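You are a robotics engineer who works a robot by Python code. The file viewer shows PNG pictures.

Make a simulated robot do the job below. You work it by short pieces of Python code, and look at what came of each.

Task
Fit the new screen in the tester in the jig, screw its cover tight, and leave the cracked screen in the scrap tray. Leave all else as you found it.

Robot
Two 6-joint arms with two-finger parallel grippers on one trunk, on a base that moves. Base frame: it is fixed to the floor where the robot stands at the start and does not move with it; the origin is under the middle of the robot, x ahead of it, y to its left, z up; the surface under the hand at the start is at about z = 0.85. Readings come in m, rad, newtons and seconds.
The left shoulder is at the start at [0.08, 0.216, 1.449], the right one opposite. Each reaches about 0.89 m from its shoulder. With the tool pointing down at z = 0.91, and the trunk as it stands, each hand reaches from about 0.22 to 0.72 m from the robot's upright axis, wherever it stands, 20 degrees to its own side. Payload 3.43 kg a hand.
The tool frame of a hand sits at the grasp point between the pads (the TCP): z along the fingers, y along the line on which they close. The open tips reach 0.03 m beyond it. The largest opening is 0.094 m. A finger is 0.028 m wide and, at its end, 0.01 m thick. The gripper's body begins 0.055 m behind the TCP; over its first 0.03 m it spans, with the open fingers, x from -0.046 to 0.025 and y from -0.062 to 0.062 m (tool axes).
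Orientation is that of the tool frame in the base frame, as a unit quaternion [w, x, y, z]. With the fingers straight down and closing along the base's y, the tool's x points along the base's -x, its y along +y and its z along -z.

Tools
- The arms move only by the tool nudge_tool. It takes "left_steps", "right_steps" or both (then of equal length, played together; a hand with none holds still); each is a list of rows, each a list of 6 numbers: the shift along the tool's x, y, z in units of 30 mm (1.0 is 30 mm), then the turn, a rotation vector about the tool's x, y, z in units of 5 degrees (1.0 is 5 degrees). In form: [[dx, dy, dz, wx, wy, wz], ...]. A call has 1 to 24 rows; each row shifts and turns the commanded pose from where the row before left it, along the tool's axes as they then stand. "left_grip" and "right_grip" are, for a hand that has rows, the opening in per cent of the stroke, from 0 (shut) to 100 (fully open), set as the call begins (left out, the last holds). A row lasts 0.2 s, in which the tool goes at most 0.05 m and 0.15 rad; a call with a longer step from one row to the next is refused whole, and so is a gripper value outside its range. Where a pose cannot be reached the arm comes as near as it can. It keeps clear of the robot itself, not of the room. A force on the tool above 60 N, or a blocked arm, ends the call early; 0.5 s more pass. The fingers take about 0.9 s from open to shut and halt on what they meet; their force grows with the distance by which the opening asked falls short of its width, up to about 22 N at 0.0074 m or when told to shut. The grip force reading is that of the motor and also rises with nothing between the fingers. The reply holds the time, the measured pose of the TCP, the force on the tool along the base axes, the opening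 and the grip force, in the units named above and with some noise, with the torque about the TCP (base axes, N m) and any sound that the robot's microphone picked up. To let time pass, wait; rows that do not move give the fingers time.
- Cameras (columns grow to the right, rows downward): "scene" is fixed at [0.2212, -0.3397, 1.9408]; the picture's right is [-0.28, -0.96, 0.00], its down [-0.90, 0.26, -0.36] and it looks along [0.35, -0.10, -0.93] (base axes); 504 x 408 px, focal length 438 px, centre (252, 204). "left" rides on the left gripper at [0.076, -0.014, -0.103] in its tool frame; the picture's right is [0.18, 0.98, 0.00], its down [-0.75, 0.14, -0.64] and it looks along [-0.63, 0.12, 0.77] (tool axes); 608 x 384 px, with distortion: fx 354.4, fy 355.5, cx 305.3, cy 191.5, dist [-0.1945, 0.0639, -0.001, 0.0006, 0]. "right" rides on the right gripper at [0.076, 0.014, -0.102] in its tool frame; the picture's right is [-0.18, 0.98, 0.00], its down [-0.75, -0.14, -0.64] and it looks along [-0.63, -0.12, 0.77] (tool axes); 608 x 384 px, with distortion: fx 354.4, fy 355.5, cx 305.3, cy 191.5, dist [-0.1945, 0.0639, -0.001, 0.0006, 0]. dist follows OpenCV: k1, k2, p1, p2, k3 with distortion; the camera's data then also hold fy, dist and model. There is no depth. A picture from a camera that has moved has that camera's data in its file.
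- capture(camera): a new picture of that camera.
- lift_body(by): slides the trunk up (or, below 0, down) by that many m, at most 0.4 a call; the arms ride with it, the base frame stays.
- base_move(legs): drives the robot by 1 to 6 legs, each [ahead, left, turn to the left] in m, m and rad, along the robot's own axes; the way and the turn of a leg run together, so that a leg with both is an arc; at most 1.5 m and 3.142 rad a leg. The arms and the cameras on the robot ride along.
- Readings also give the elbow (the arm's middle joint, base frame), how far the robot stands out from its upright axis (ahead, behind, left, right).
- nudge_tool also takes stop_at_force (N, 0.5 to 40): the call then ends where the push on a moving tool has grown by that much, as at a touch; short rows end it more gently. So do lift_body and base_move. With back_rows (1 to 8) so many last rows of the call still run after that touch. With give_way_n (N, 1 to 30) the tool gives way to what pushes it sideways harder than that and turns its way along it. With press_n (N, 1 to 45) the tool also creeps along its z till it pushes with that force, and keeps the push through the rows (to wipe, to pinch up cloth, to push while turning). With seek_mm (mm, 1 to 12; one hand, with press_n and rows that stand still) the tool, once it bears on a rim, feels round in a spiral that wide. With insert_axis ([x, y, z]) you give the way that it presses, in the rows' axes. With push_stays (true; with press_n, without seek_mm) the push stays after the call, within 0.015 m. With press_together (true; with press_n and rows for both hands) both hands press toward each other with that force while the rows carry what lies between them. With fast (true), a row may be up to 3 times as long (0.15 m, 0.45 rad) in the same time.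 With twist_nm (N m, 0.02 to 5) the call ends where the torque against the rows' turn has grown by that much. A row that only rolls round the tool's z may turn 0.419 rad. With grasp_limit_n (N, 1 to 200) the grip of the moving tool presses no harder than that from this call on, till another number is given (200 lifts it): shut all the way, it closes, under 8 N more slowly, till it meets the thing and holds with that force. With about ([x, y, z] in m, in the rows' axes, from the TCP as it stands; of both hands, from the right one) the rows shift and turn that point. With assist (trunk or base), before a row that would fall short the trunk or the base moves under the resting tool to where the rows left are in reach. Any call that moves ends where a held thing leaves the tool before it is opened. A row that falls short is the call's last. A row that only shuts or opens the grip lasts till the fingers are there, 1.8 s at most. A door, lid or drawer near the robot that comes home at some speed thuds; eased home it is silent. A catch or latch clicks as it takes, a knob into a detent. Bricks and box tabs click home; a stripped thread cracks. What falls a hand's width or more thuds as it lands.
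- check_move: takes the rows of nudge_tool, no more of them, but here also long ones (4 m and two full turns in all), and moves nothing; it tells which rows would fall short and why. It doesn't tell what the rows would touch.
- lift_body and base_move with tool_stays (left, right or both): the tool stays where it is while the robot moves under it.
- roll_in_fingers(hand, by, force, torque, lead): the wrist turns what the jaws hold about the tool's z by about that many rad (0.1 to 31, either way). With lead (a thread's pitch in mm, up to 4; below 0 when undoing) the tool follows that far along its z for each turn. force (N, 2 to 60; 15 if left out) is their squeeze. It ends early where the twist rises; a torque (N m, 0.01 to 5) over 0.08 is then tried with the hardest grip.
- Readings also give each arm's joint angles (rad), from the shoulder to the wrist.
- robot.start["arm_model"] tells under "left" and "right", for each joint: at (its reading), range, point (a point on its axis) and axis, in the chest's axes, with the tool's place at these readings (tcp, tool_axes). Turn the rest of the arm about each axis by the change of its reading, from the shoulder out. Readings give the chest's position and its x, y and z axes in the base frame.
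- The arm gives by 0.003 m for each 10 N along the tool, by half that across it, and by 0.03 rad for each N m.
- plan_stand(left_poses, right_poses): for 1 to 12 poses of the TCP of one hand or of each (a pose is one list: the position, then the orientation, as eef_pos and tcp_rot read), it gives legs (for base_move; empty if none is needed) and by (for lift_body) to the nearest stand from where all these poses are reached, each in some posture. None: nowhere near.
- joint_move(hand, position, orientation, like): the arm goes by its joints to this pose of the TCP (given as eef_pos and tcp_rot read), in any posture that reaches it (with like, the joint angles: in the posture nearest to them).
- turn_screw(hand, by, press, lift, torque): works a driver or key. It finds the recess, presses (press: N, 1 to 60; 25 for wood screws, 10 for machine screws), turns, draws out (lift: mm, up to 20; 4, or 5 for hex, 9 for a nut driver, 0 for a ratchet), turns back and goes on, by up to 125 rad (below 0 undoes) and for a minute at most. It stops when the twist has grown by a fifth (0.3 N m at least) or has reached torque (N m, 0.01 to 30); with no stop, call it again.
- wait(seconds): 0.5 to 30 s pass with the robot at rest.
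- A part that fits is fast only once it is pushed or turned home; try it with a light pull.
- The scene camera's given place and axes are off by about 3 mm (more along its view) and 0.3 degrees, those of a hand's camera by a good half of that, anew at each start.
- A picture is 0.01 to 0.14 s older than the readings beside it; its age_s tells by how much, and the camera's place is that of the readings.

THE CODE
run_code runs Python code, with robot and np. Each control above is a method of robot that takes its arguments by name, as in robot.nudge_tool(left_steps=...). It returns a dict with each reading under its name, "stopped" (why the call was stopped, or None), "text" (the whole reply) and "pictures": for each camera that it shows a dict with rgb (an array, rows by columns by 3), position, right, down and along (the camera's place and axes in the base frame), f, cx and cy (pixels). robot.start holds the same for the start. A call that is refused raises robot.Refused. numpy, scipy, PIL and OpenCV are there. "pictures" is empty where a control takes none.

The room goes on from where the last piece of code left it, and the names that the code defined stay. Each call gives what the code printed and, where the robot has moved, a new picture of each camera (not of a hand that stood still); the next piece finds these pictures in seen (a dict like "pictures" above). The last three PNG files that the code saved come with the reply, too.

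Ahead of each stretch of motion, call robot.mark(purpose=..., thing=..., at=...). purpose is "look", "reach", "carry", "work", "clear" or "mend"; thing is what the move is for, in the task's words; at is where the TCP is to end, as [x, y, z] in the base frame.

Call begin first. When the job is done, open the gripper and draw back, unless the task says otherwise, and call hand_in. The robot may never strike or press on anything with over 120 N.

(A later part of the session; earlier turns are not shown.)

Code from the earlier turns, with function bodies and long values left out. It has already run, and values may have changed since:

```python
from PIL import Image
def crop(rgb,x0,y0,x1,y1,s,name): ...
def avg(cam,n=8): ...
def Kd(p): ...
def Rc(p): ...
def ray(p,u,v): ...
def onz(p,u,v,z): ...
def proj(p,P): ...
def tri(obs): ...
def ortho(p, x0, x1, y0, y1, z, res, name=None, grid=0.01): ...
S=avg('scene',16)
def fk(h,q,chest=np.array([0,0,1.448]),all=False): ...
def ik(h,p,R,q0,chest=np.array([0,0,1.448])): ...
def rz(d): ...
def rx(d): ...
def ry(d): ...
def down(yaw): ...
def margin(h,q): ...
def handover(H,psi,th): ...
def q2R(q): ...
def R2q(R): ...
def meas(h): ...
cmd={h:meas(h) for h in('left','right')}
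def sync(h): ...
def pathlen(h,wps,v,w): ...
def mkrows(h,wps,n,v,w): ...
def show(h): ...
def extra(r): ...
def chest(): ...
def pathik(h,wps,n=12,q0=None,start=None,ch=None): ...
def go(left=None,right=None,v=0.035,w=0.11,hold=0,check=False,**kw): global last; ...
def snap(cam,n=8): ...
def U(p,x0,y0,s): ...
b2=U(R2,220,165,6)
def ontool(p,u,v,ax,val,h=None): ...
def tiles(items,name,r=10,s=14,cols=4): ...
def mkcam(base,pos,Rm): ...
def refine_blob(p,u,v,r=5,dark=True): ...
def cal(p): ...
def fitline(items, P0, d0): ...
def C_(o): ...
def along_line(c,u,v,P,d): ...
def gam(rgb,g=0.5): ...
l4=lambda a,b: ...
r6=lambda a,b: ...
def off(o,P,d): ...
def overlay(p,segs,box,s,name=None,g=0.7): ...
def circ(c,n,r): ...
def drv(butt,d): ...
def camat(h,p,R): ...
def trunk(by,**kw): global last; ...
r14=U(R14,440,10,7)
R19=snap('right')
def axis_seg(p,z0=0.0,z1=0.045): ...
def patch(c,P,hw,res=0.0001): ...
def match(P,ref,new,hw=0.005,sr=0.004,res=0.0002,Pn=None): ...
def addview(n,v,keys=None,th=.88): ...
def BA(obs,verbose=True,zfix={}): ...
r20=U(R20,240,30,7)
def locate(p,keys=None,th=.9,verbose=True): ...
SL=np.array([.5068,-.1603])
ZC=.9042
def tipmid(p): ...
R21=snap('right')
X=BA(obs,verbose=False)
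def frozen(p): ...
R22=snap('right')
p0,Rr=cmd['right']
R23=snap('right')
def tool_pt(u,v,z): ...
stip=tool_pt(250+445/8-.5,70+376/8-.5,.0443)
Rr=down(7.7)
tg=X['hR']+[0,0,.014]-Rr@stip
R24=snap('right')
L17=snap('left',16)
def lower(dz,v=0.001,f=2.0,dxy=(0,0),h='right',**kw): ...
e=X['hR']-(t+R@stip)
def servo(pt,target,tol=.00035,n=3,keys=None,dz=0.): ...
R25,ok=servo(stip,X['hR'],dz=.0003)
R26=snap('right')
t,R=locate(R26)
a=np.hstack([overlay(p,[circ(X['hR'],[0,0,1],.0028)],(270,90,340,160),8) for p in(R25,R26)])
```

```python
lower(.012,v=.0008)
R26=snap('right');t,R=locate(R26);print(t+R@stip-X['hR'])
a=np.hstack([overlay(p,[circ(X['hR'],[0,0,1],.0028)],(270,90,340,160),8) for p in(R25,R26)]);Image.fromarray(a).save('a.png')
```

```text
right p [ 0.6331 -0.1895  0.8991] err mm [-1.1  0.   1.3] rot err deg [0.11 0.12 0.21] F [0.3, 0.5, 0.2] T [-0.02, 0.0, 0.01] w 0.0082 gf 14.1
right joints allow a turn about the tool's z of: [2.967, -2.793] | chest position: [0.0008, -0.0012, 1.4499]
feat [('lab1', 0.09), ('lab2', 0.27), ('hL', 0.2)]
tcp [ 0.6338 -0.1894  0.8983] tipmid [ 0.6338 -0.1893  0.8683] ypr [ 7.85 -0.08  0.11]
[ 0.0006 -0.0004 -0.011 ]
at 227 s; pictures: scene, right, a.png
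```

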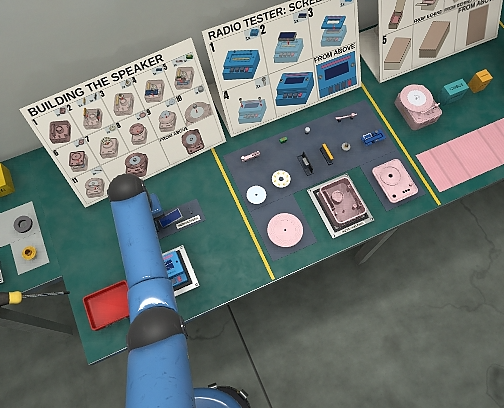

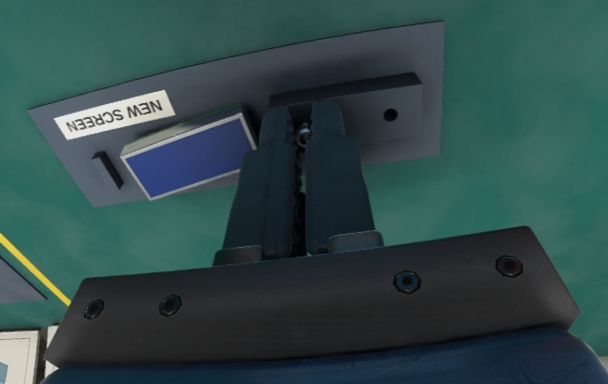

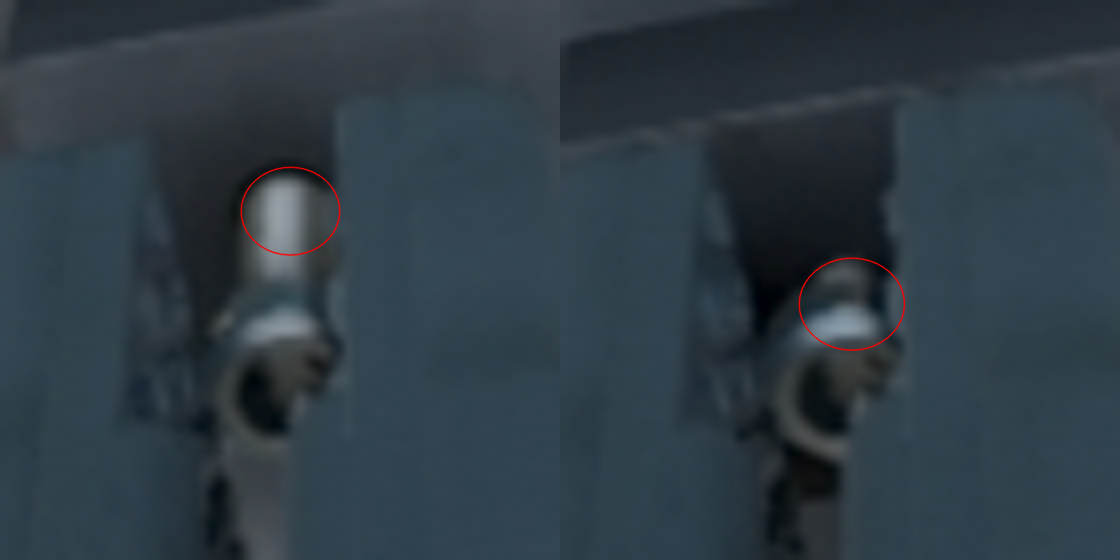

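```python
putR=cmd['right']
robot.mark(purpose='clear',thing='right cover screw',at=(putR[0]+[0,0,.03]).tolist())
go(right=[cmd['right']],right_grip=20)
R27=snap('right');locate(R27)
OFF=np.array([0,0,.0005])  # located minus commanded
robot.mark(purpose='reach',thing='left cover screw',at=[*SL,ZC+.031])
tg=np.r_[SL,ZC+.03+.012]-OFF
go(right=[(putR[0]+[0,0,.025],Rr),([.59,-.18,.96],Rr),(tg+[0.005,0,.012],Rr),(tg,Rr)],v=0.025)
R28=snap('right');locate(R28)
a=np.hstack([overlay(p,[circ(P,[0,0,1],.0028)]+axis_seg(p)[2],(270,90,340,160),8) for p,P in((R27,X['hR']),(R28,np.r_[SL,.9098]))]);Image.fromarray(a).save('a.png')
```

```text
right p [ 0.6327 -0.1892  0.8992] err mm [-1.5  0.3  1.4] rot err deg [0.11 0.12 0.21] F [-0.3, 0.4, -0.3] T [-0.03, 0.0, 0.04] w 0.0191 gf 0.0
right joints allow a turn about the tool's z of: [2.967, -2.793] | chest position: [0.0008, -0.0011, 1.4499]
feat [('lab1', 0.07), ('lab2', 0.25), ('hL', 0.2)]
tcp [ 0.6333 -0.189   0.8984] tipmid [ 0.6334 -0.189   0.8684] ypr [ 7.85 -0.07  0.11]
right p [ 0.506  -0.1602  0.9465] err mm [-0.8  0.1  0.8] rot err deg [0.11 0.01 0.21] F [-0.4, 0.3, -0.1] T [0.01, 0.02, -0.01] w 0.0191 gf 0.1
right joints allow a turn about the tool's z of: [2.967, -2.967] | chest position: [0.0007, -0.0009, 1.4475]
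feat [('t1', 0.14), ('t2', 0.1), ('pk1', 0.07), ('crk', 0.19), ('lab1', 0.38), ('lab2', 0.33), ('hL', 0.23)]
tcp [ 0.5072 -0.1597  0.9457] tipmid [ 0.5072 -0.1597  0.9157] ypr [ 7.73 -0.    0.02]
at 229 s; pictures: scene, right, a.png
```

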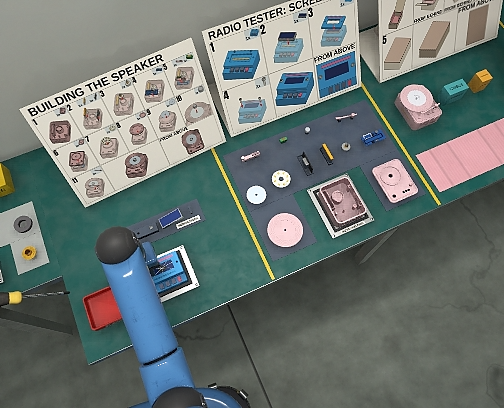

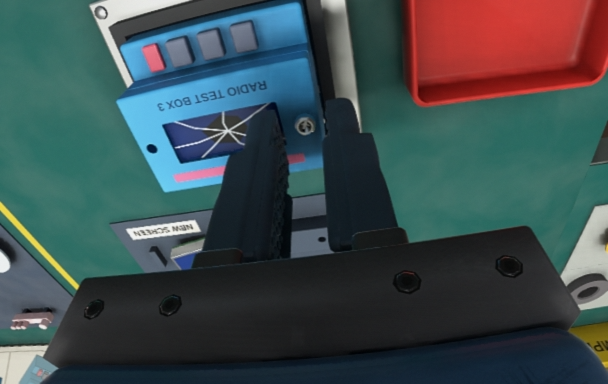

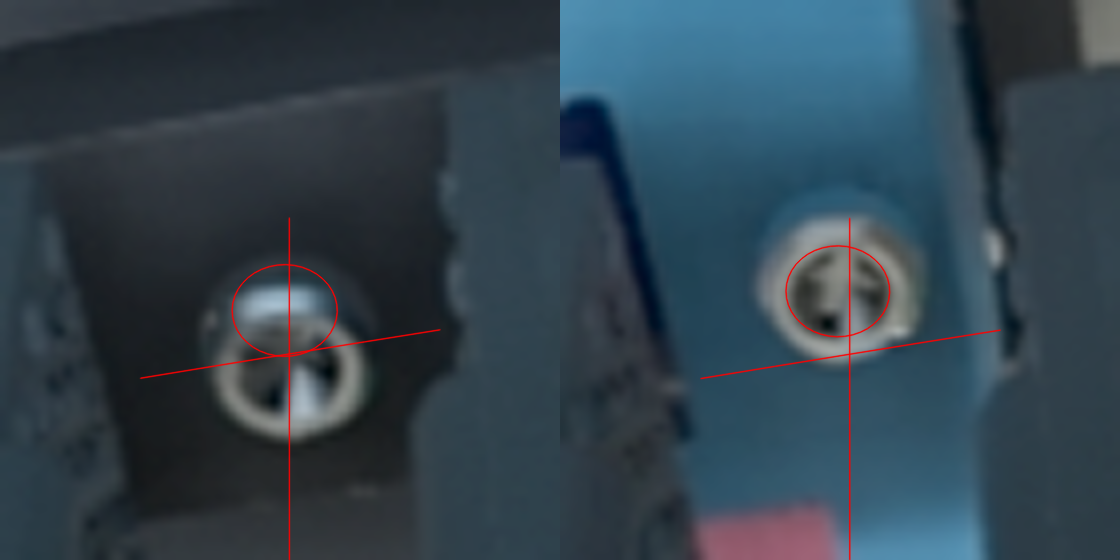

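```python
SL=np.array([.5068,-.1601])
tg=cmd['right'][0]+np.r_[SL,ZC+.0006]-tipmid(R28)
go(right=[(tg,Rr)],v=0.004)
R29=snap('right');locate(R29);e=SL-tipmid(R29)[:2];print(e)
if np.linalg.norm(e)<.001:
    robot.mark(purpose='work',thing='left cover screw',at=(tg+[0,0,.005]).tolist())
    last=robot.roll_in_fingers(hand='right',by=-31,force=15,lead=-0.8);extra(last);show('right');print(last['time_s'],last['right_joint angles']);sync('right')
    R30=snap('right');locate(R30)
    overlay(R30,[circ(np.r_[SL,ZC],[0,0,1],.0026)]+axis_seg(R30)[2],(250,70,370,190),6,'a.png');
```

```text
right p [ 0.5051 -0.1621  0.9357] err mm [-1.3 -1.4  0.9] rot err deg [0.11 0.12 0.21] F [1.0, 0.0, 0.1] T [0.01, -0.01, 0.01] w 0.0191 gf 0.1
right joints allow a turn about the tool's z of: [2.967, -2.967] | chest position: [0.0003, -0.0007, 1.4475]
feat [('pk1', 0.09), ('crk', 0.21), ('lab1', 0.28), ('lab2', 0.29)]
tcp [ 0.5062 -0.161   0.935 ] tipmid [ 0.5062 -0.1609  0.905 ] ypr [7.68 0.04 0.1 ]
[0.0006 0.0008]
at 231 s; pictures: scene, right
```

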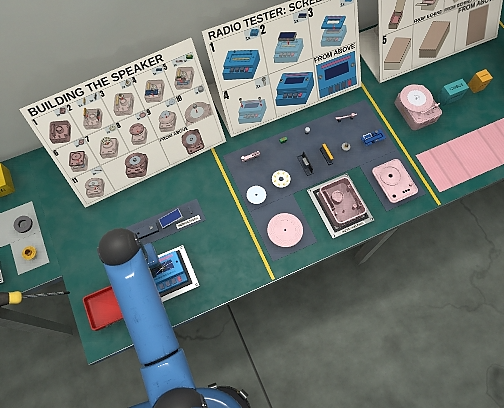

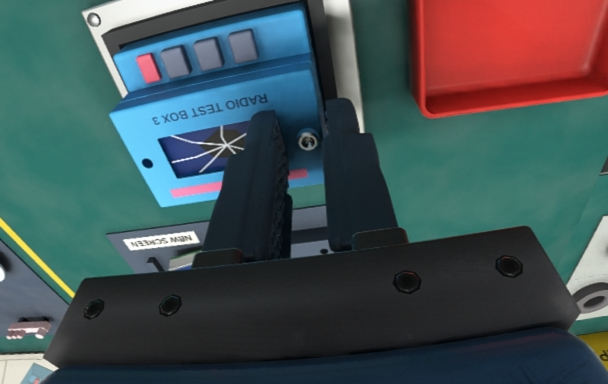

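```python
robot.mark(purpose='work',thing='left cover screw',at=(tg+[0,0,.005]).tolist())
go(right=[(tg+[.0004,.0005,-.0002],Rr)])
R29=snap('right');locate(R29);print(SL-tipmid(R29)[:2])
last=robot.roll_in_fingers(hand='right',by=-31,force=15,lead=-0.8);extra(last);show('right');print(last['time_s'],last['right_joint angles']);atL=cmd['right'];sync('right')
R30=snap('right');locate(R30)
overlay(R30,[circ(np.r_[SL,ZC],[0,0,1],.0026)]+axis_seg(R30)[2],(250,70,370,190),6,'a.png');
```

```text
right p [ 0.5063 -0.1602  0.9357] err mm [-0.5  0.   1.1] rot err deg [0.11 0.12 0.21] F [-0.9, -0.1, 0.3] T [-0.03, -0.01, 0.02] w 0.0191 gf 0.2
right joints allow a turn about the tool's z of: [2.967, -2.967] | chest position: [0.0004, -0.0007, 1.4475]
feat [('pk1', 0.11), ('crk', 0.24), ('lab1', 0.19), ('lab2', 0.45), ('hL', 0.14)]
tcp [ 0.5067 -0.16    0.9347] tipmid [ 0.5067 -0.16    0.9047] ypr [7.74 0.06 0.04]
[ 0.0001 -0.0001]
chest position: [0.0004, -0.0007, 1.4475] | fingers rolled: -21.468 | strokes: 8 | stopped: it has come off its thread and is still held
right p [ 0.508  -0.1597  0.9444] err mm [1.2 0.5 9.8] rot err deg [  0.15   0.17 150.74] F [-0.1, -0.8, 0.6] T [0.04, 0.0, 0.0] w 0.008 gf 16.4
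294.0 [-0.129, 0.222, 0.0, 1.611, 0.0, -1.834, -2.637]
feat [('t1', 0.14), ('pk2', 1.36), ('crk', 0.95)]
tcp [ 0.5082 -0.1598  0.9437] tipmid [ 0.5081 -0.1597  0.9137] ypr [158.68  -0.12  -0.04]
at 294 s; pictures: scene, right, a.png
```

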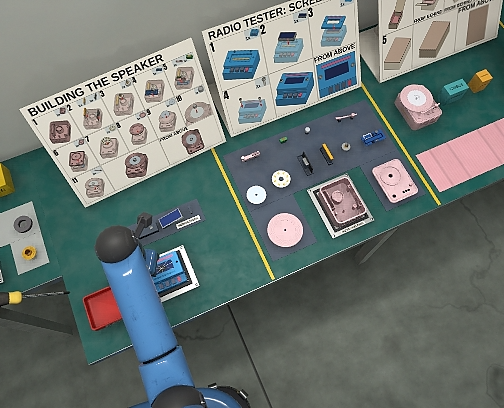

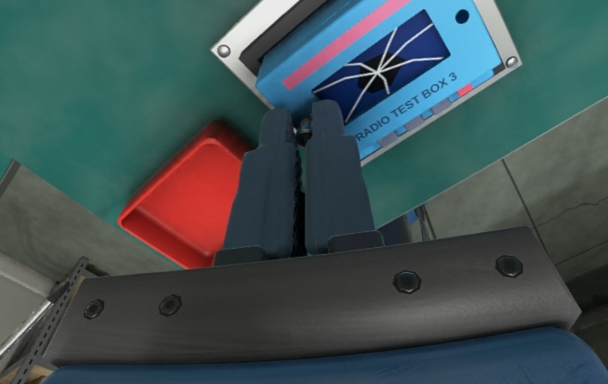

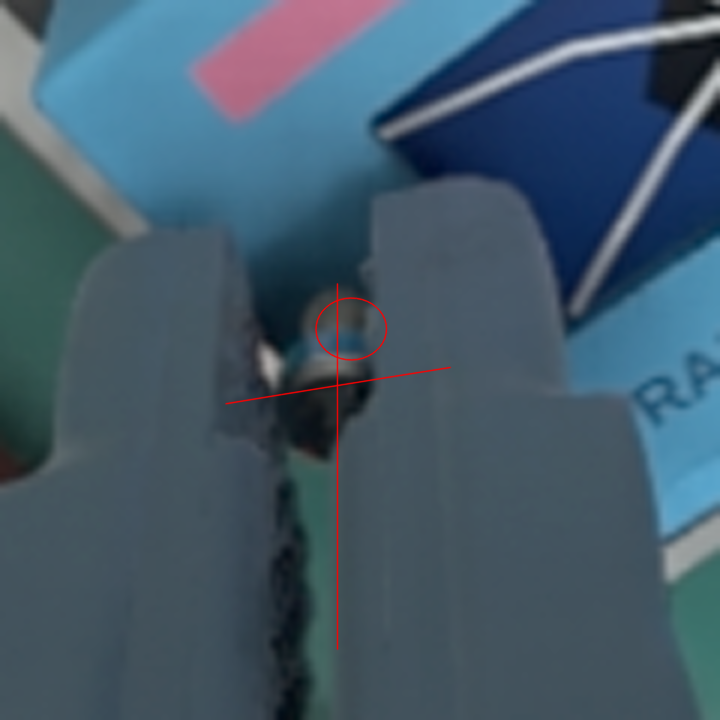

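```python
p0,_=cmd['right']
robot.mark(purpose='carry',thing='left cover screw to the screw block',at=(X['hL']+[0,0,.033]).tolist())
go(right=[(p0+[-.0005,0,.018],down(158.6))],v=0.005)
R31=snap('right');locate(R31)
tg=X['hL']+[0,0,.009]-Rr@stip-OFF
go(right=[(np.r_[tg[:2]*.6+p0[:2]*.4,.964],down(55)),(tg+[0,0,.01],Rr),(tg,Rr)],v=0.025,w=0.13)
R32=snap('right');locate(R32,['lab1','lab2','hL'])
a=np.hstack([overlay(p,[circ(P,[0,0,1],.0028)]+axis_seg(p)[2],(270,90,340,160),8) for p,P in((R31,np.r_[SL,ZC]),(R32,X['hL']))]);Image.fromarray(a).save('a.png')
```

```text
right p [ 0.5074 -0.1602  0.9621] err mm [-0.1 -0.5 -0.3] rot err deg [-0.09  0.13 -0.28] F [-0.8, 0.6, 0.2] T [0.02, 0.01, -0.01] w 0.008 gf 16.1
right joints allow a turn about the tool's z of: [5.585, -0.349] | chest position: [0.0004, -0.0007, 1.4475]
feat [('t1', 0.14), ('t2', 0.15), ('t3', 0.41), ('pk2', 0.6), ('crk', 1.19)]
tcp [ 0.5069 -0.1601  0.962 ] tipmid [ 0.5069 -0.16    0.932 ] ypr [158.93  -0.05  -0.02]
right p [ 0.6286 -0.1555  0.9182] err mm [ 0.1 -2.1  0.6] rot err deg [0.11 0.01 0.1 ] F [-0.3, 0.2, -0.5] T [-0.02, 0.05, -0.02] w 0.008 gf 16.1
right joints allow a turn about the tool's z of: [2.967, -2.967] | chest position: [0.0004, -0.0008, 1.4475]
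feat [('lab1', 0.04), ('lab2', 0.06)]
tcp [ 0.6279 -0.1537  0.9167] tipmid [ 0.628  -0.1537  0.8867] ypr [ 7.88 -0.02 -0.01]
at 300 s; pictures: scene, right, a.png
```

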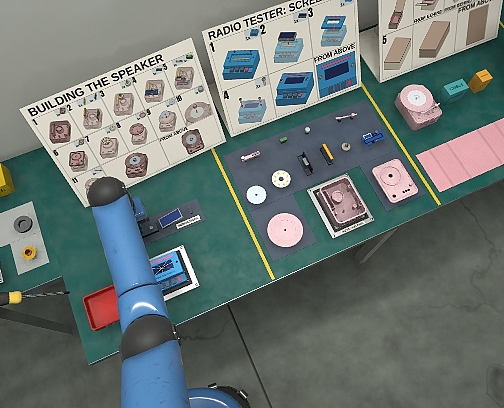

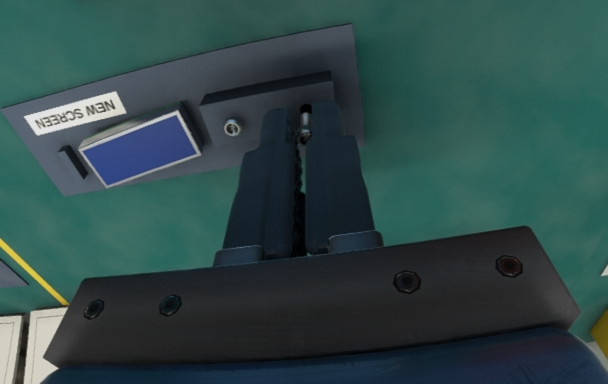

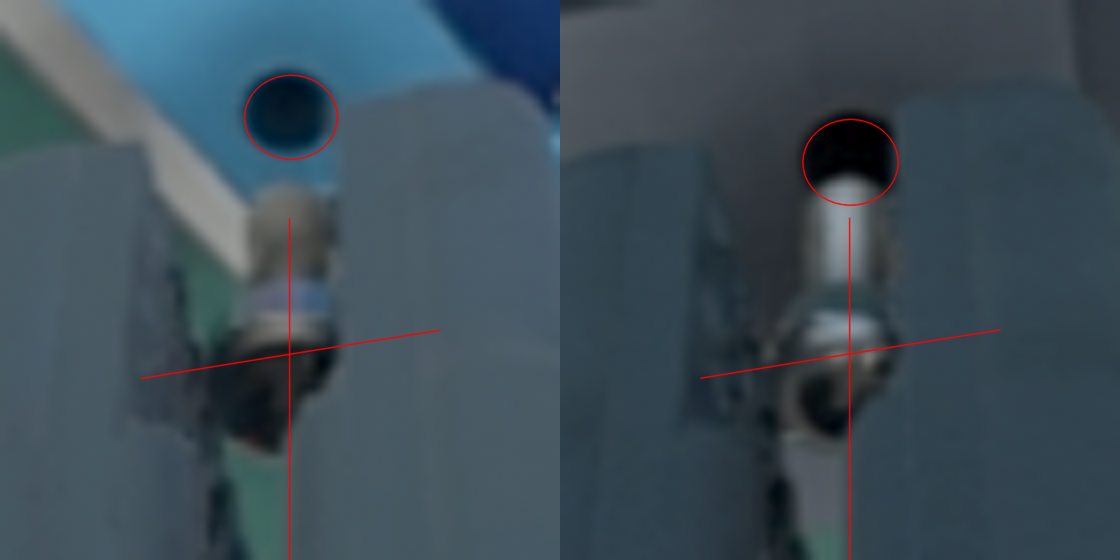

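```python
lower(.019,v=.00085)
R33=snap('right');t,R=locate(R33,['lab1','lab2']);print(t+R@stip-X['hL'])
overlay(R33,[circ(X['hL'],[0,0,1],.0028)],(270,90,340,160),8,'a.png');crop(gam(R26['rgb'],.7),80,80,280,210,7,'b.png');crop(gam(R33['rgb'],.7),30,90,230,220,7,'c.png')
```

```text
right p [ 0.6289 -0.1541  0.8982] err mm [ 0.4 -0.7 -0.4] rot err deg [0.11 0.01 0.1 ] F [-1.3, 0.3, 0.7] T [0.0, 0.07, 0.0] w 0.008 gf 16.3
right joints allow a turn about the tool's z of: [2.967, -2.967] | chest position: [0.0002, -0.0008, 1.4475]
feat [('lab1', 0.09), ('lab2', 0.07)]
tcp [ 0.6283 -0.154   0.8982] tipmid [ 0.6283 -0.1539  0.8682] ypr [7.97 0.03 0.05]
[-0.0002 -0.0005 -0.0109]
at 305 s; pictures: scene, right, a.png, b.png, c.png
```

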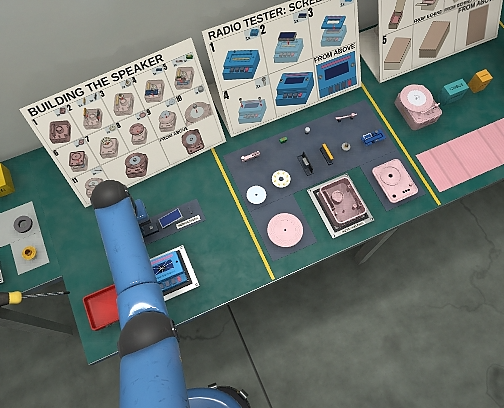

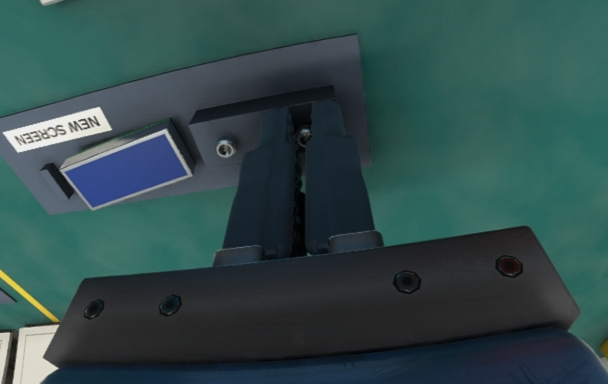

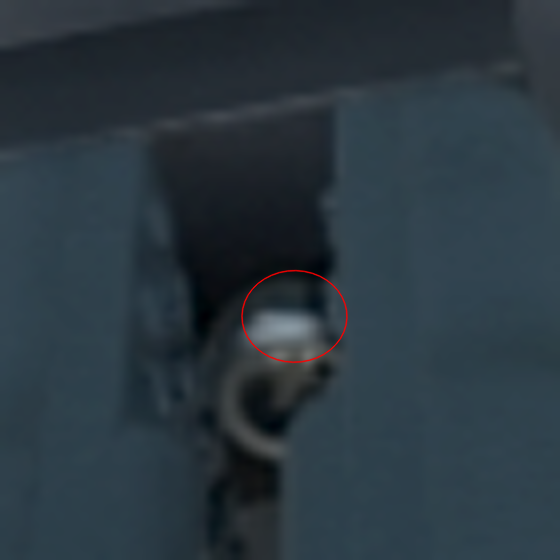

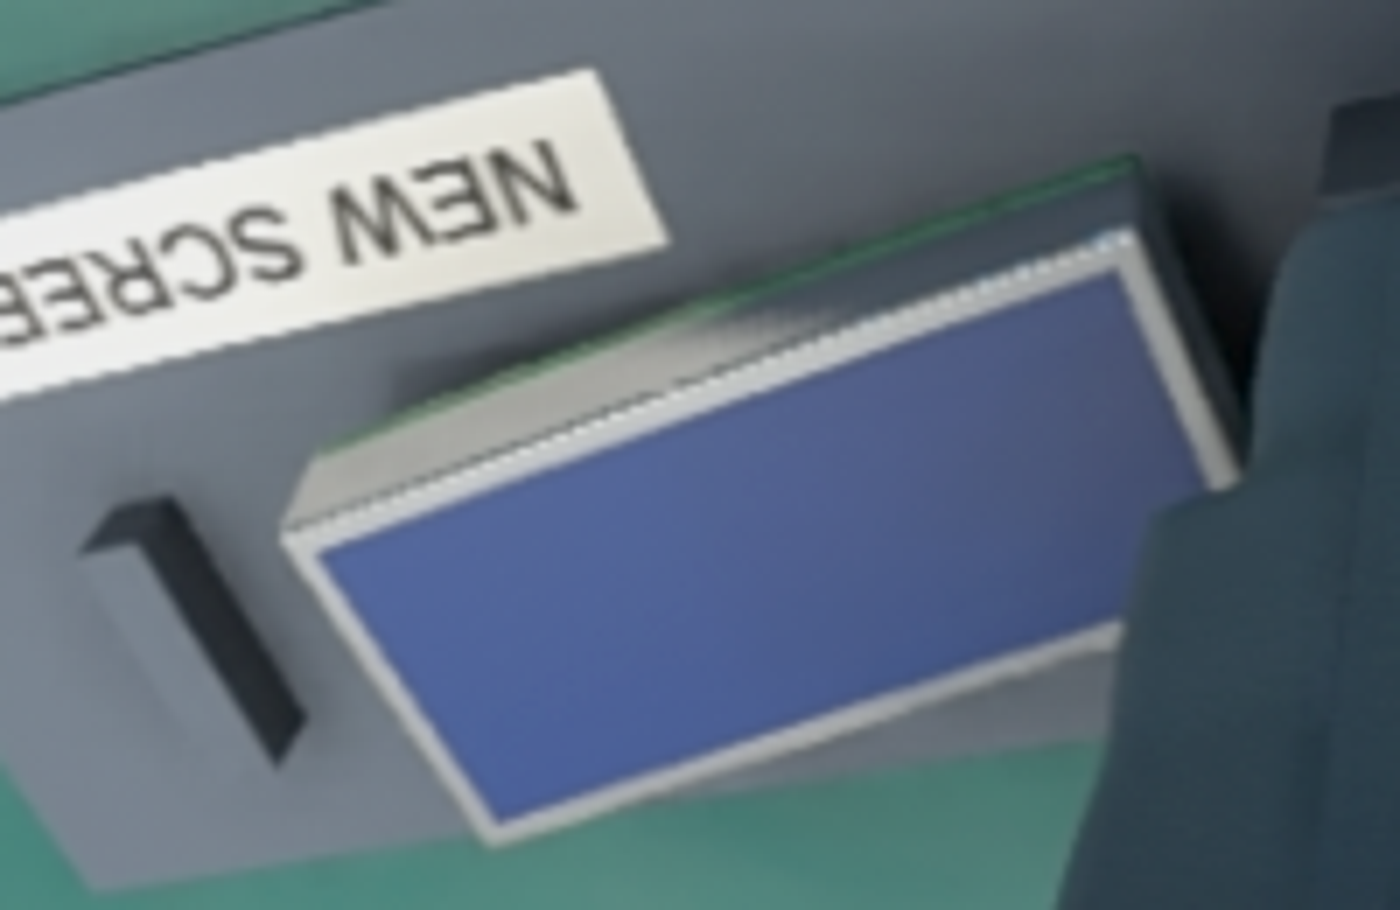

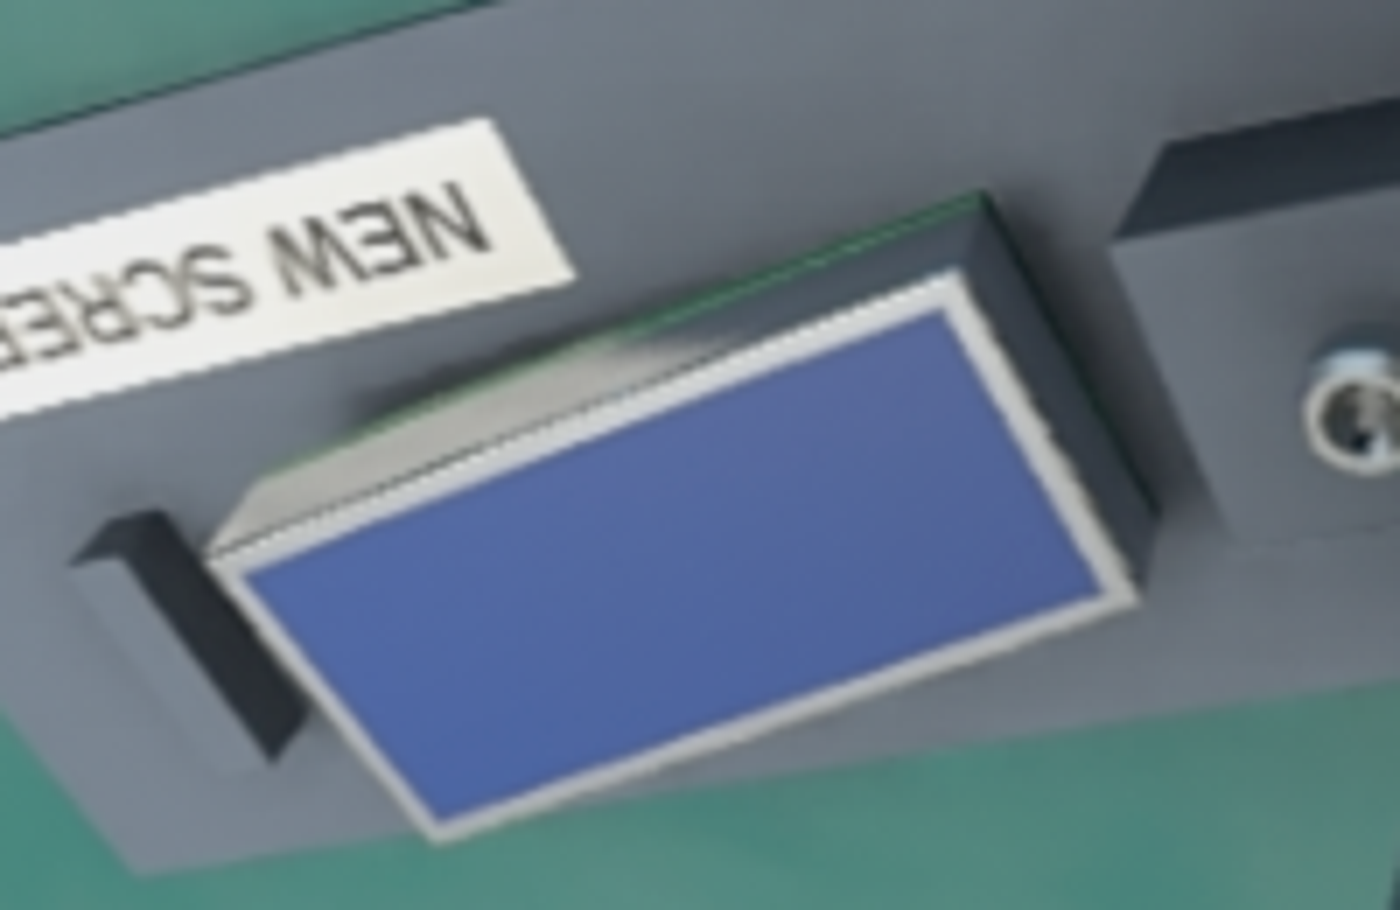

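```python
putL=cmd['right']
robot.mark(purpose='clear',thing='left cover screw',at=(putL[0]+[0,0,.03]).tolist())
go(right=[cmd['right']],right_grip=20)
R34=snap('right');locate(R34,['lab1','lab2'])
u26=U(R26,80,80,7);u33=U(R33,30,90,7)
for n,o in dict(NR=[u26(314,552),u33(239,574),b2(481,355)],NL=[u26(1117,267),u33(943,305),b2(856,212)],FR=[u26(499,826),u33(441,825),b2(539,464)],FL=[u33(1106,594),b2(896,329)],
  oNR=[u26(280,537),u33(203,560)],oNL=[u26(1132,230),u33(960,268)],oFR=[u26(491,850),u33(436,845)],bNL=[u26(1137,154),u33(986,189)]).items(): print(n,*tri([C_(a) for a in o]))
for o in [r14(55,220),r14(152,248),r20(300,152),r20(290,218),r20(303,108)]: print(along_line(*C_(o),np.array([.4908,-.2453,0]),np.array([0,0,1.])))
print(along_line(*C_(r14(88,755)),np.array([.5455,-.2378,0]),np.array([0,0,1.])))
ortho(cal(R19),.46,.56,-.26,-.14,ZC,.0001,'a.png',.01);
```

```text
right p [ 0.6295 -0.1554  0.8977] err mm [ 1.  -2.  -0.9] rot err deg [0.11 0.01 0.1 ] F [0.0, 0.2, -0.6] T [0.04, 0.01, 0.01] w 0.019 gf 0.1
right joints allow a turn about the tool's z of: [2.967, -2.967] | chest position: [0.0006, -0.0007, 1.4475]
feat [('lab1', 0.06), ('lab2', 0.05)]
tcp [ 0.629  -0.1537  0.898 ] tipmid [ 0.6289 -0.1537  0.868 ] ypr [7.91 0.1  0.06]
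NR [ 0.6389 -0.2713  0.8719] [array([-0.,  0.]), array([0., 0.]), array([ 0., -0.])]
NL [ 0.6273 -0.2174  0.8628] [array([ 0. , -0.3]), array([0.1, 0.1]), array([-0.1,  0.1])]
FR [ 0.6623 -0.266   0.872 ] [array([0.2, 0. ]), array([-0.2,  0.1]), array([-0. , -0.1])]
FL [ 0.6504 -0.2122  0.8633] [array([ 0.1, -0.2]), array([-0. ,  0.1])]
oNR [ 0.6368 -0.2723  0.8732] [array([-0. , -0.1]), array([0. , 0.1])]
oNL [ 0.6262 -0.2167  0.8604] [array([-0.1, -0.3]), array([0.1, 0.3])]
oFR [ 0.6649 -0.2678  0.8714] [array([-0. , -0.2]), array([0. , 0.2])]
bNL [ 0.6254 -0.2177  0.8512] [array([-0.1, -0.4]), array([0.1, 0.4])]
(np.float64(0.8928280518993241), np.float64(9.19512362401763e-05))
(np.float64(0.9034220769023777), np.float64(8.51797895876249e-05))
(np.float64(0.8925202627291993), np.float64(0.0001476772250747916))
(np.float64(0.904920055501301), np.float64(0.00023197983754834133))
(np.float64(0.8833609357057547), np.float64(0.00015950325500909811))
(np.float64(0.892501556627972), np.float64(0.00036903118825230434))
at 306 s; pictures: scene, right, a.png
```

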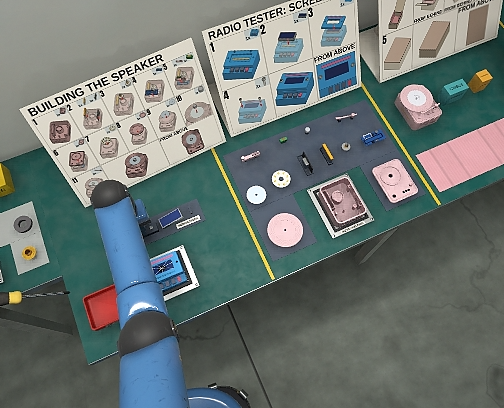

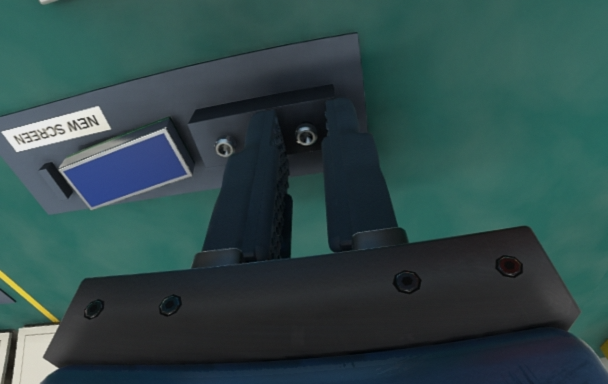

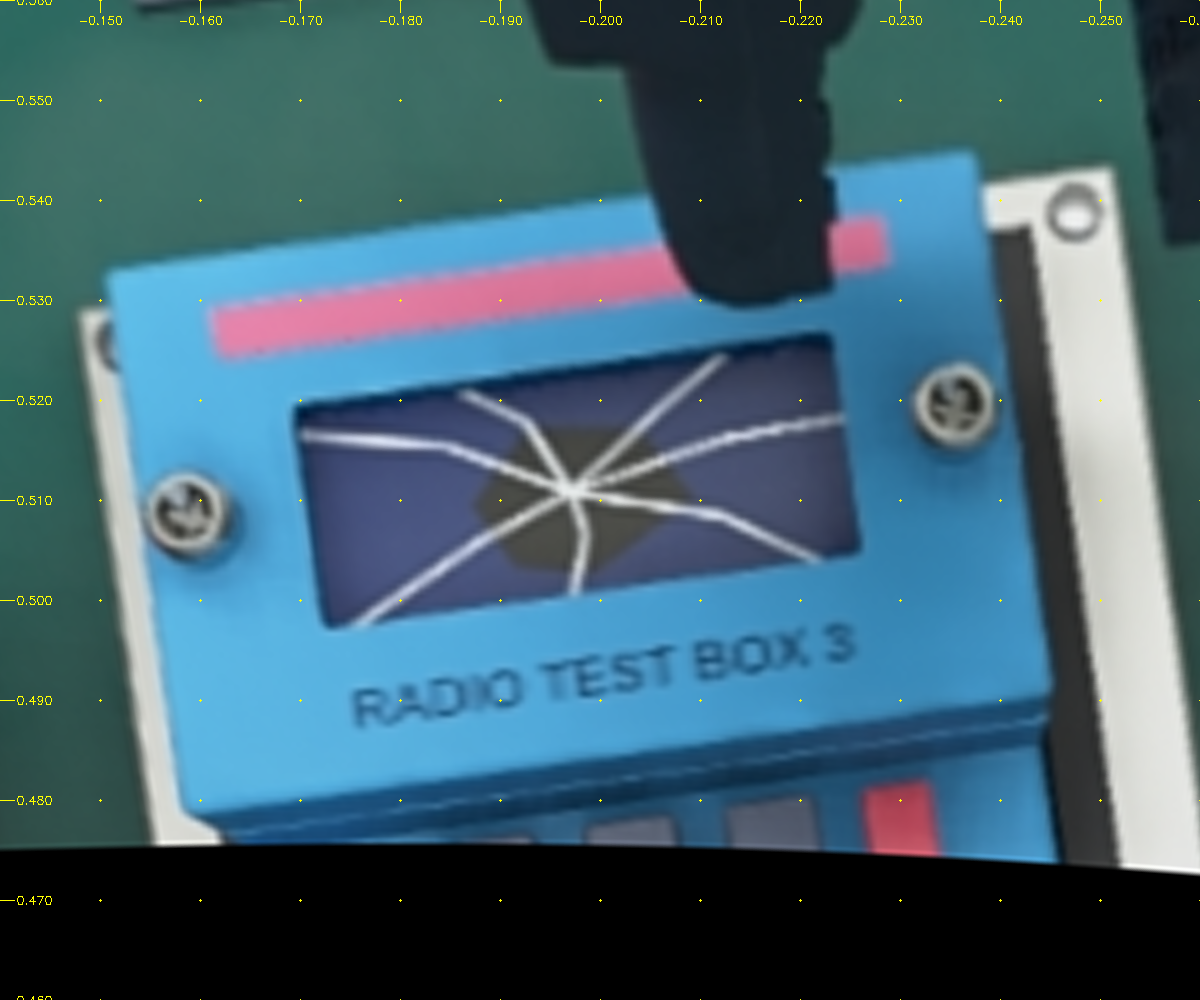

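```python
CC=np.array([.5121,-.1978]);Rc9=down(97.8)
tg=np.r_[CC,.8945+.03]
robot.mark(purpose='reach',thing='cover',at=tg.tolist())
go(right=[(putL[0]+[0,0,.02],Rr)],v=0.01)
go(right=[([.585,-.17,.96],down(45)),(tg+[.004,0,.036],Rc9),(tg+[0,0,.025],Rc9)],v=0.025,right_grip=77)
R35=snap('right');locate(R35)
ortho(cal(R35),.46,.56,-.26,-.14,ZC,.0001,'a.png',.01);
```

```text
right p [ 0.6285 -0.1554  0.9187] err mm [-0.  -2.   0.1] rot err deg [0.11 0.01 0.1 ] F [-0.6, 0.5, 0.0] T [-0.01, 0.05, 0.03] w 0.019 gf 0.1
right joints allow a turn about the tool's z of: [2.967, -2.967] | chest position: [0.0002, -0.0007, 1.4475]
right p [ 0.5123 -0.1989  0.9485] err mm [ 0.2 -1.1 -1. ] rot err deg [ 0.09 -0.08 -0.1 ] F [-0.8, 0.6, -0.5] T [-0.01, 0.0, 0.01] w 0.0724 gf 0.0
right joints allow a turn about the tool's z of: [4.538, -1.222] | chest position: [0.0004, -0.0008, 1.4475]
feat [('t1', 0.27), ('t2', 0.14), ('t3', 0.45), ('pk1', 0.19), ('pk2', 0.71), ('crk', 1.0)]
tcp [ 0.512  -0.1983  0.9491] tipmid [ 0.5122 -0.1983  0.9191] ypr [98.31  0.1  -0.42]
at 311 s; pictures: scene, right, a.png
```

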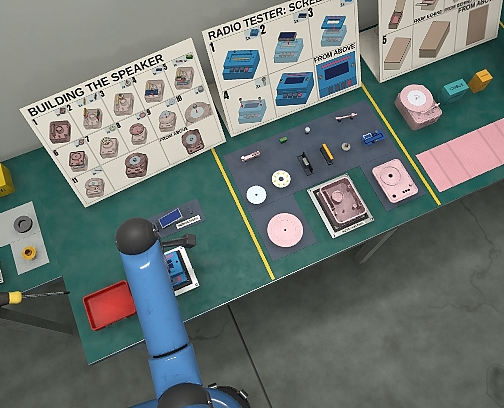

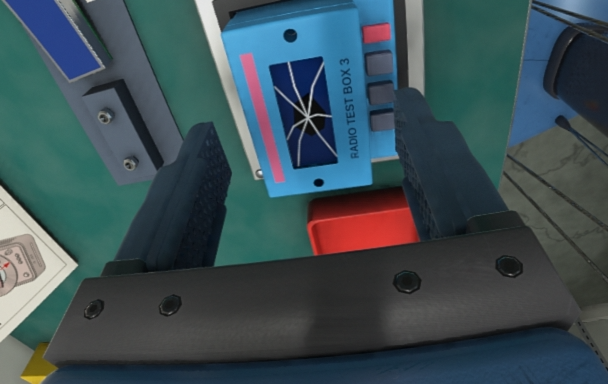

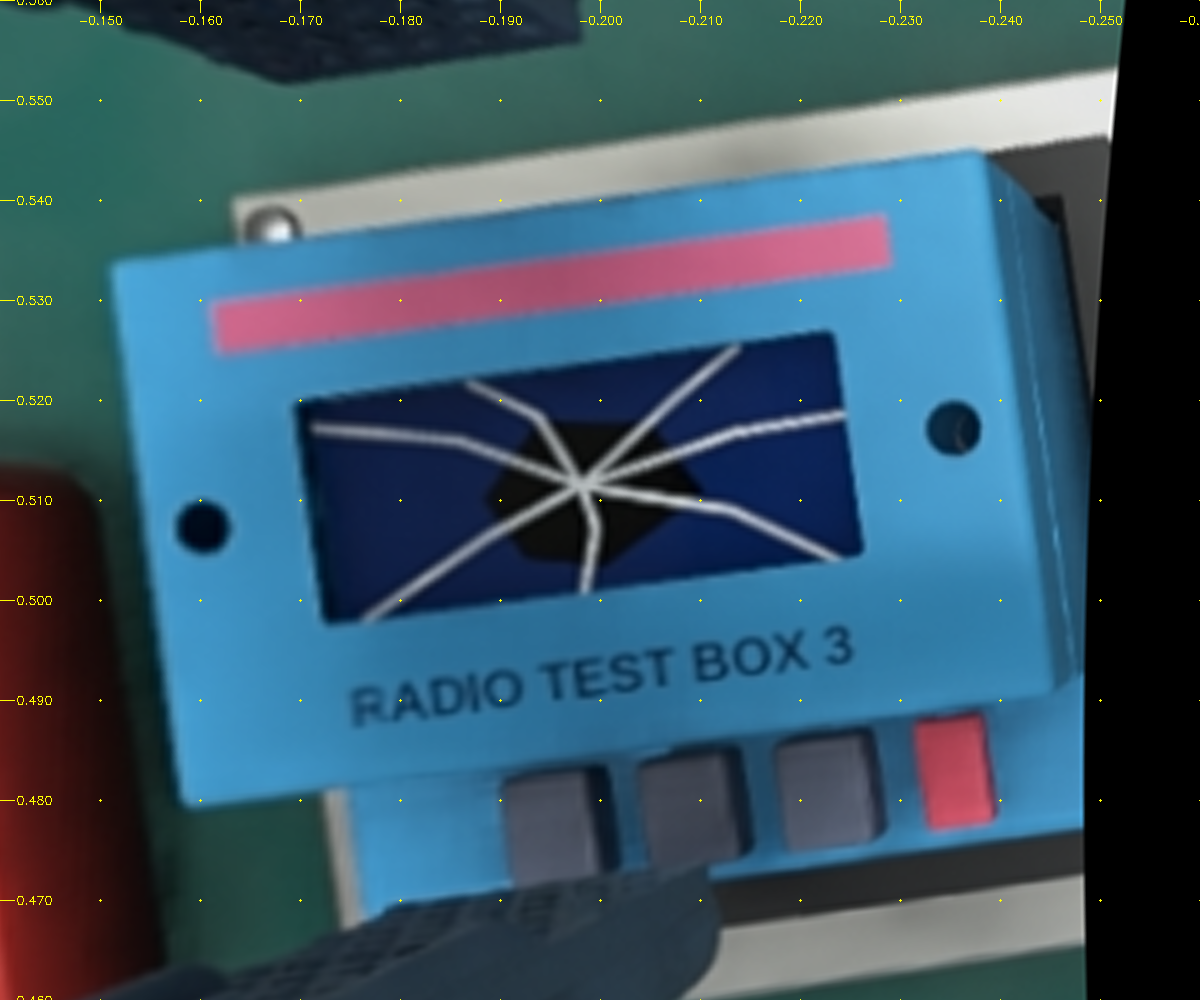

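```python
go(right=[(tg,Rc9)],v=0.008)
R36=snap('right');locate(R36)
go(right=[(tg,Rc9)],right_grip=0,grasp_limit_n=16)
covGrip=cmd['right'];covGripM=meas('right');R37=snap('right');locate(R37)
COVP=np.array([.505,-.335])
robot.mark(purpose='carry',thing='cover',at=[*COVP,.882])
go(right=[(tg+[0,0,.03],Rc9)],v=0.003,stop_at_force=8)
R38=snap('right')
crop(gam(R38['rgb'],.8),150,0,470,270,4,'a.png')
```

```text
right p [ 0.5116 -0.1987  0.9231] err mm [-0.5 -0.9 -1.4] rot err deg [ 0.09 -0.08 -0.26] F [0.4, -0.3, 0.7] T [0.0, 0.0, -0.01] w 0.0724 gf 0.0
right joints allow a turn about the tool's z of: [4.538, -1.222] | chest position: [0.0004, -0.0008, 1.4475]
feat [('t1', 0.26), ('t2', 0.17), ('t3', 0.5), ('pk1', 0.21), ('pk2', 0.75), ('crk', 1.22)]
tcp [ 0.5117 -0.1984  0.9236] tipmid [ 0.5119 -0.1984  0.8936] ypr [98.25  0.03 -0.33]
right p [ 0.5121 -0.1999  0.9245] err mm [ 0.  -2.1  0. ] rot err deg [ 0.08  0.09 -0.26] F [-0.8, 0.5, -0.1] T [-0.01, -0.01, -0.02] w 0.0555 gf 14.7
right joints allow a turn about the tool's z of: [4.538, -1.222] | chest position: [0.0002, -0.0007, 1.4475]
feat [('t3', 0.53), ('pk1', 0.21), ('pk2', 0.72), ('crk', 1.65)]
tcp [ 0.5123 -0.1983  0.9236] tipmid [ 0.5124 -0.1982  0.8936] ypr [98.23 -0.05 -0.23]
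right p [ 0.5122 -0.1986  0.9549] err mm [ 0.1 -0.8  0.4] rot err deg [ 0.08  0.09 -0.26] F [-0.2, 0.8, -0.3] T [0.0, 0.05, 0.02] w 0.0555 gf 14.5
right joints allow a turn about the tool's z of: [4.538, -1.222] | chest position: [0.0005, -0.0007, 1.4475]
at 316 s; pictures: scene, right, a.png
```

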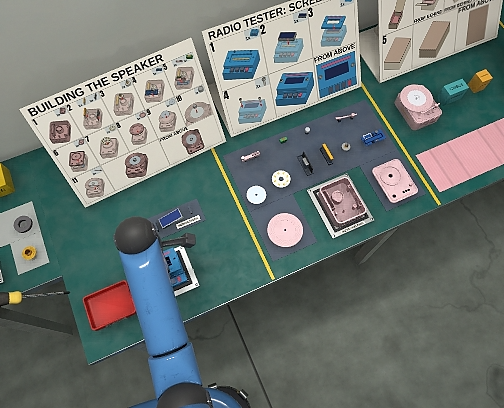

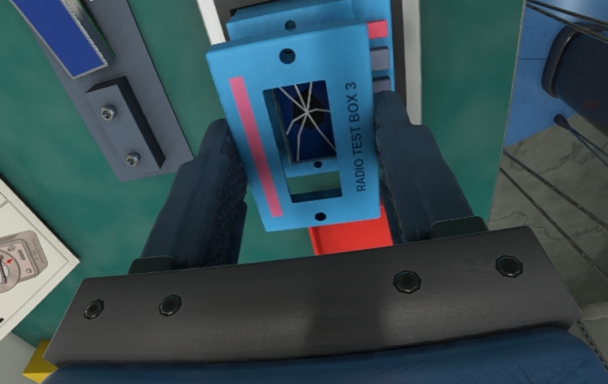

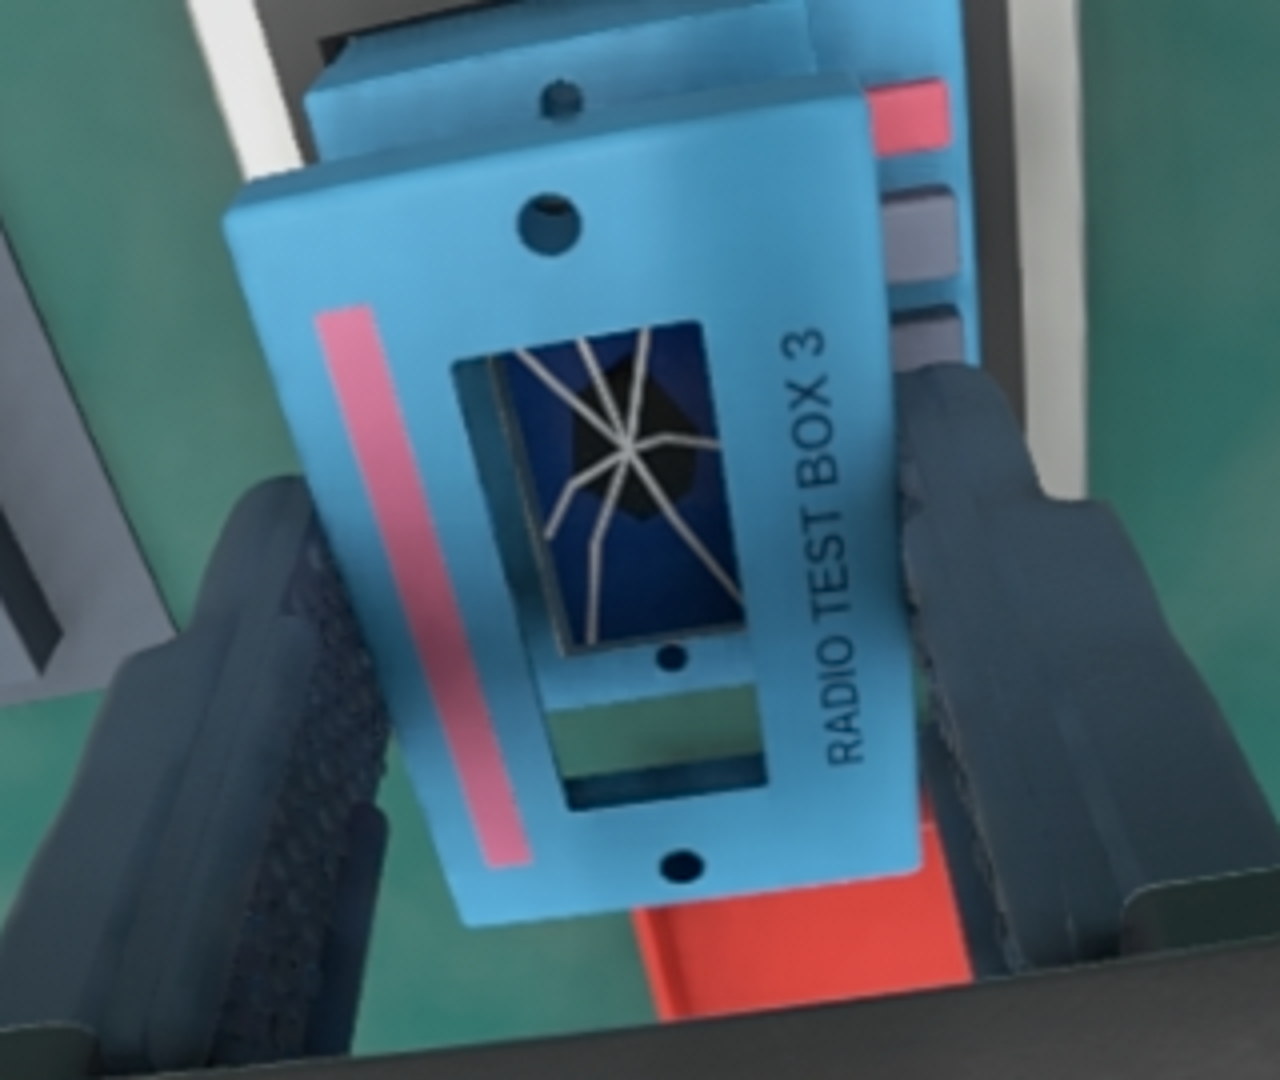

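```python
COVP=np.array([.515,-.335]);print(onz(cal(S),255,238,.85),onz(cal(S),235,195,.85))
robot.mark(purpose='carry',thing='cover',at=[*COVP,.882])
go(right=[(np.r_[COVP+[0,.02],.952],Rc9),(np.r_[COVP,.93],Rc9),(np.r_[COVP,.893],Rc9)],v=0.02)
lower(.014,v=.0008,f=2.0)
R39=snap('right');locate(R39,['lab1','lab2'])
crop(gam(R39['rgb'],.8),150,0,470,270,3,'a.png')
```

```text
[ 0.5357 -0.4409  0.85  ] [ 0.6669 -0.4227  0.85  ]
right p [ 0.5147 -0.3367  0.8941] err mm [-0.3 -1.7  1.1] rot err deg [ 0.08  0.09 -0.26] F [-0.8, -0.3, 0.6] T [0.0, 0.01, 0.02] w 0.0555 gf 14.3
right joints allow a turn about the tool's z of: [4.887, -0.873] | chest position: [0.0005, -0.0009, 1.4475]
right p [ 0.5151 -0.3356  0.8802] err mm [ 0.1 -0.6  1.2] rot err deg [ 0.08  0.09 -0.26] F [0.2, -1.0, 1.1] T [-0.03, -0.02, 0.0] w 0.0555 gf 14.9
right joints allow a turn about the tool's z of: [4.887, -0.873] | chest position: [0.0003, -0.0008, 1.4475] | stopped in row 19 (right hand): the force on the tool changed by as much as was asked; the commanded pose now lies on the row's line, as far along as the tool got
STOPPED stopped in row 19 (right hand): the force on the tool changed by as much as was asked; the commanded pose now lies on the row's line, as far along as the tool got
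feat [('lab1', 0.04)]
tcp [ 0.516  -0.3348  0.8794] tipmid [ 0.516  -0.3347  0.8494] ypr [97.73 -0.11 -0.02]
at 322 s; pictures: scene, right, a.png
```

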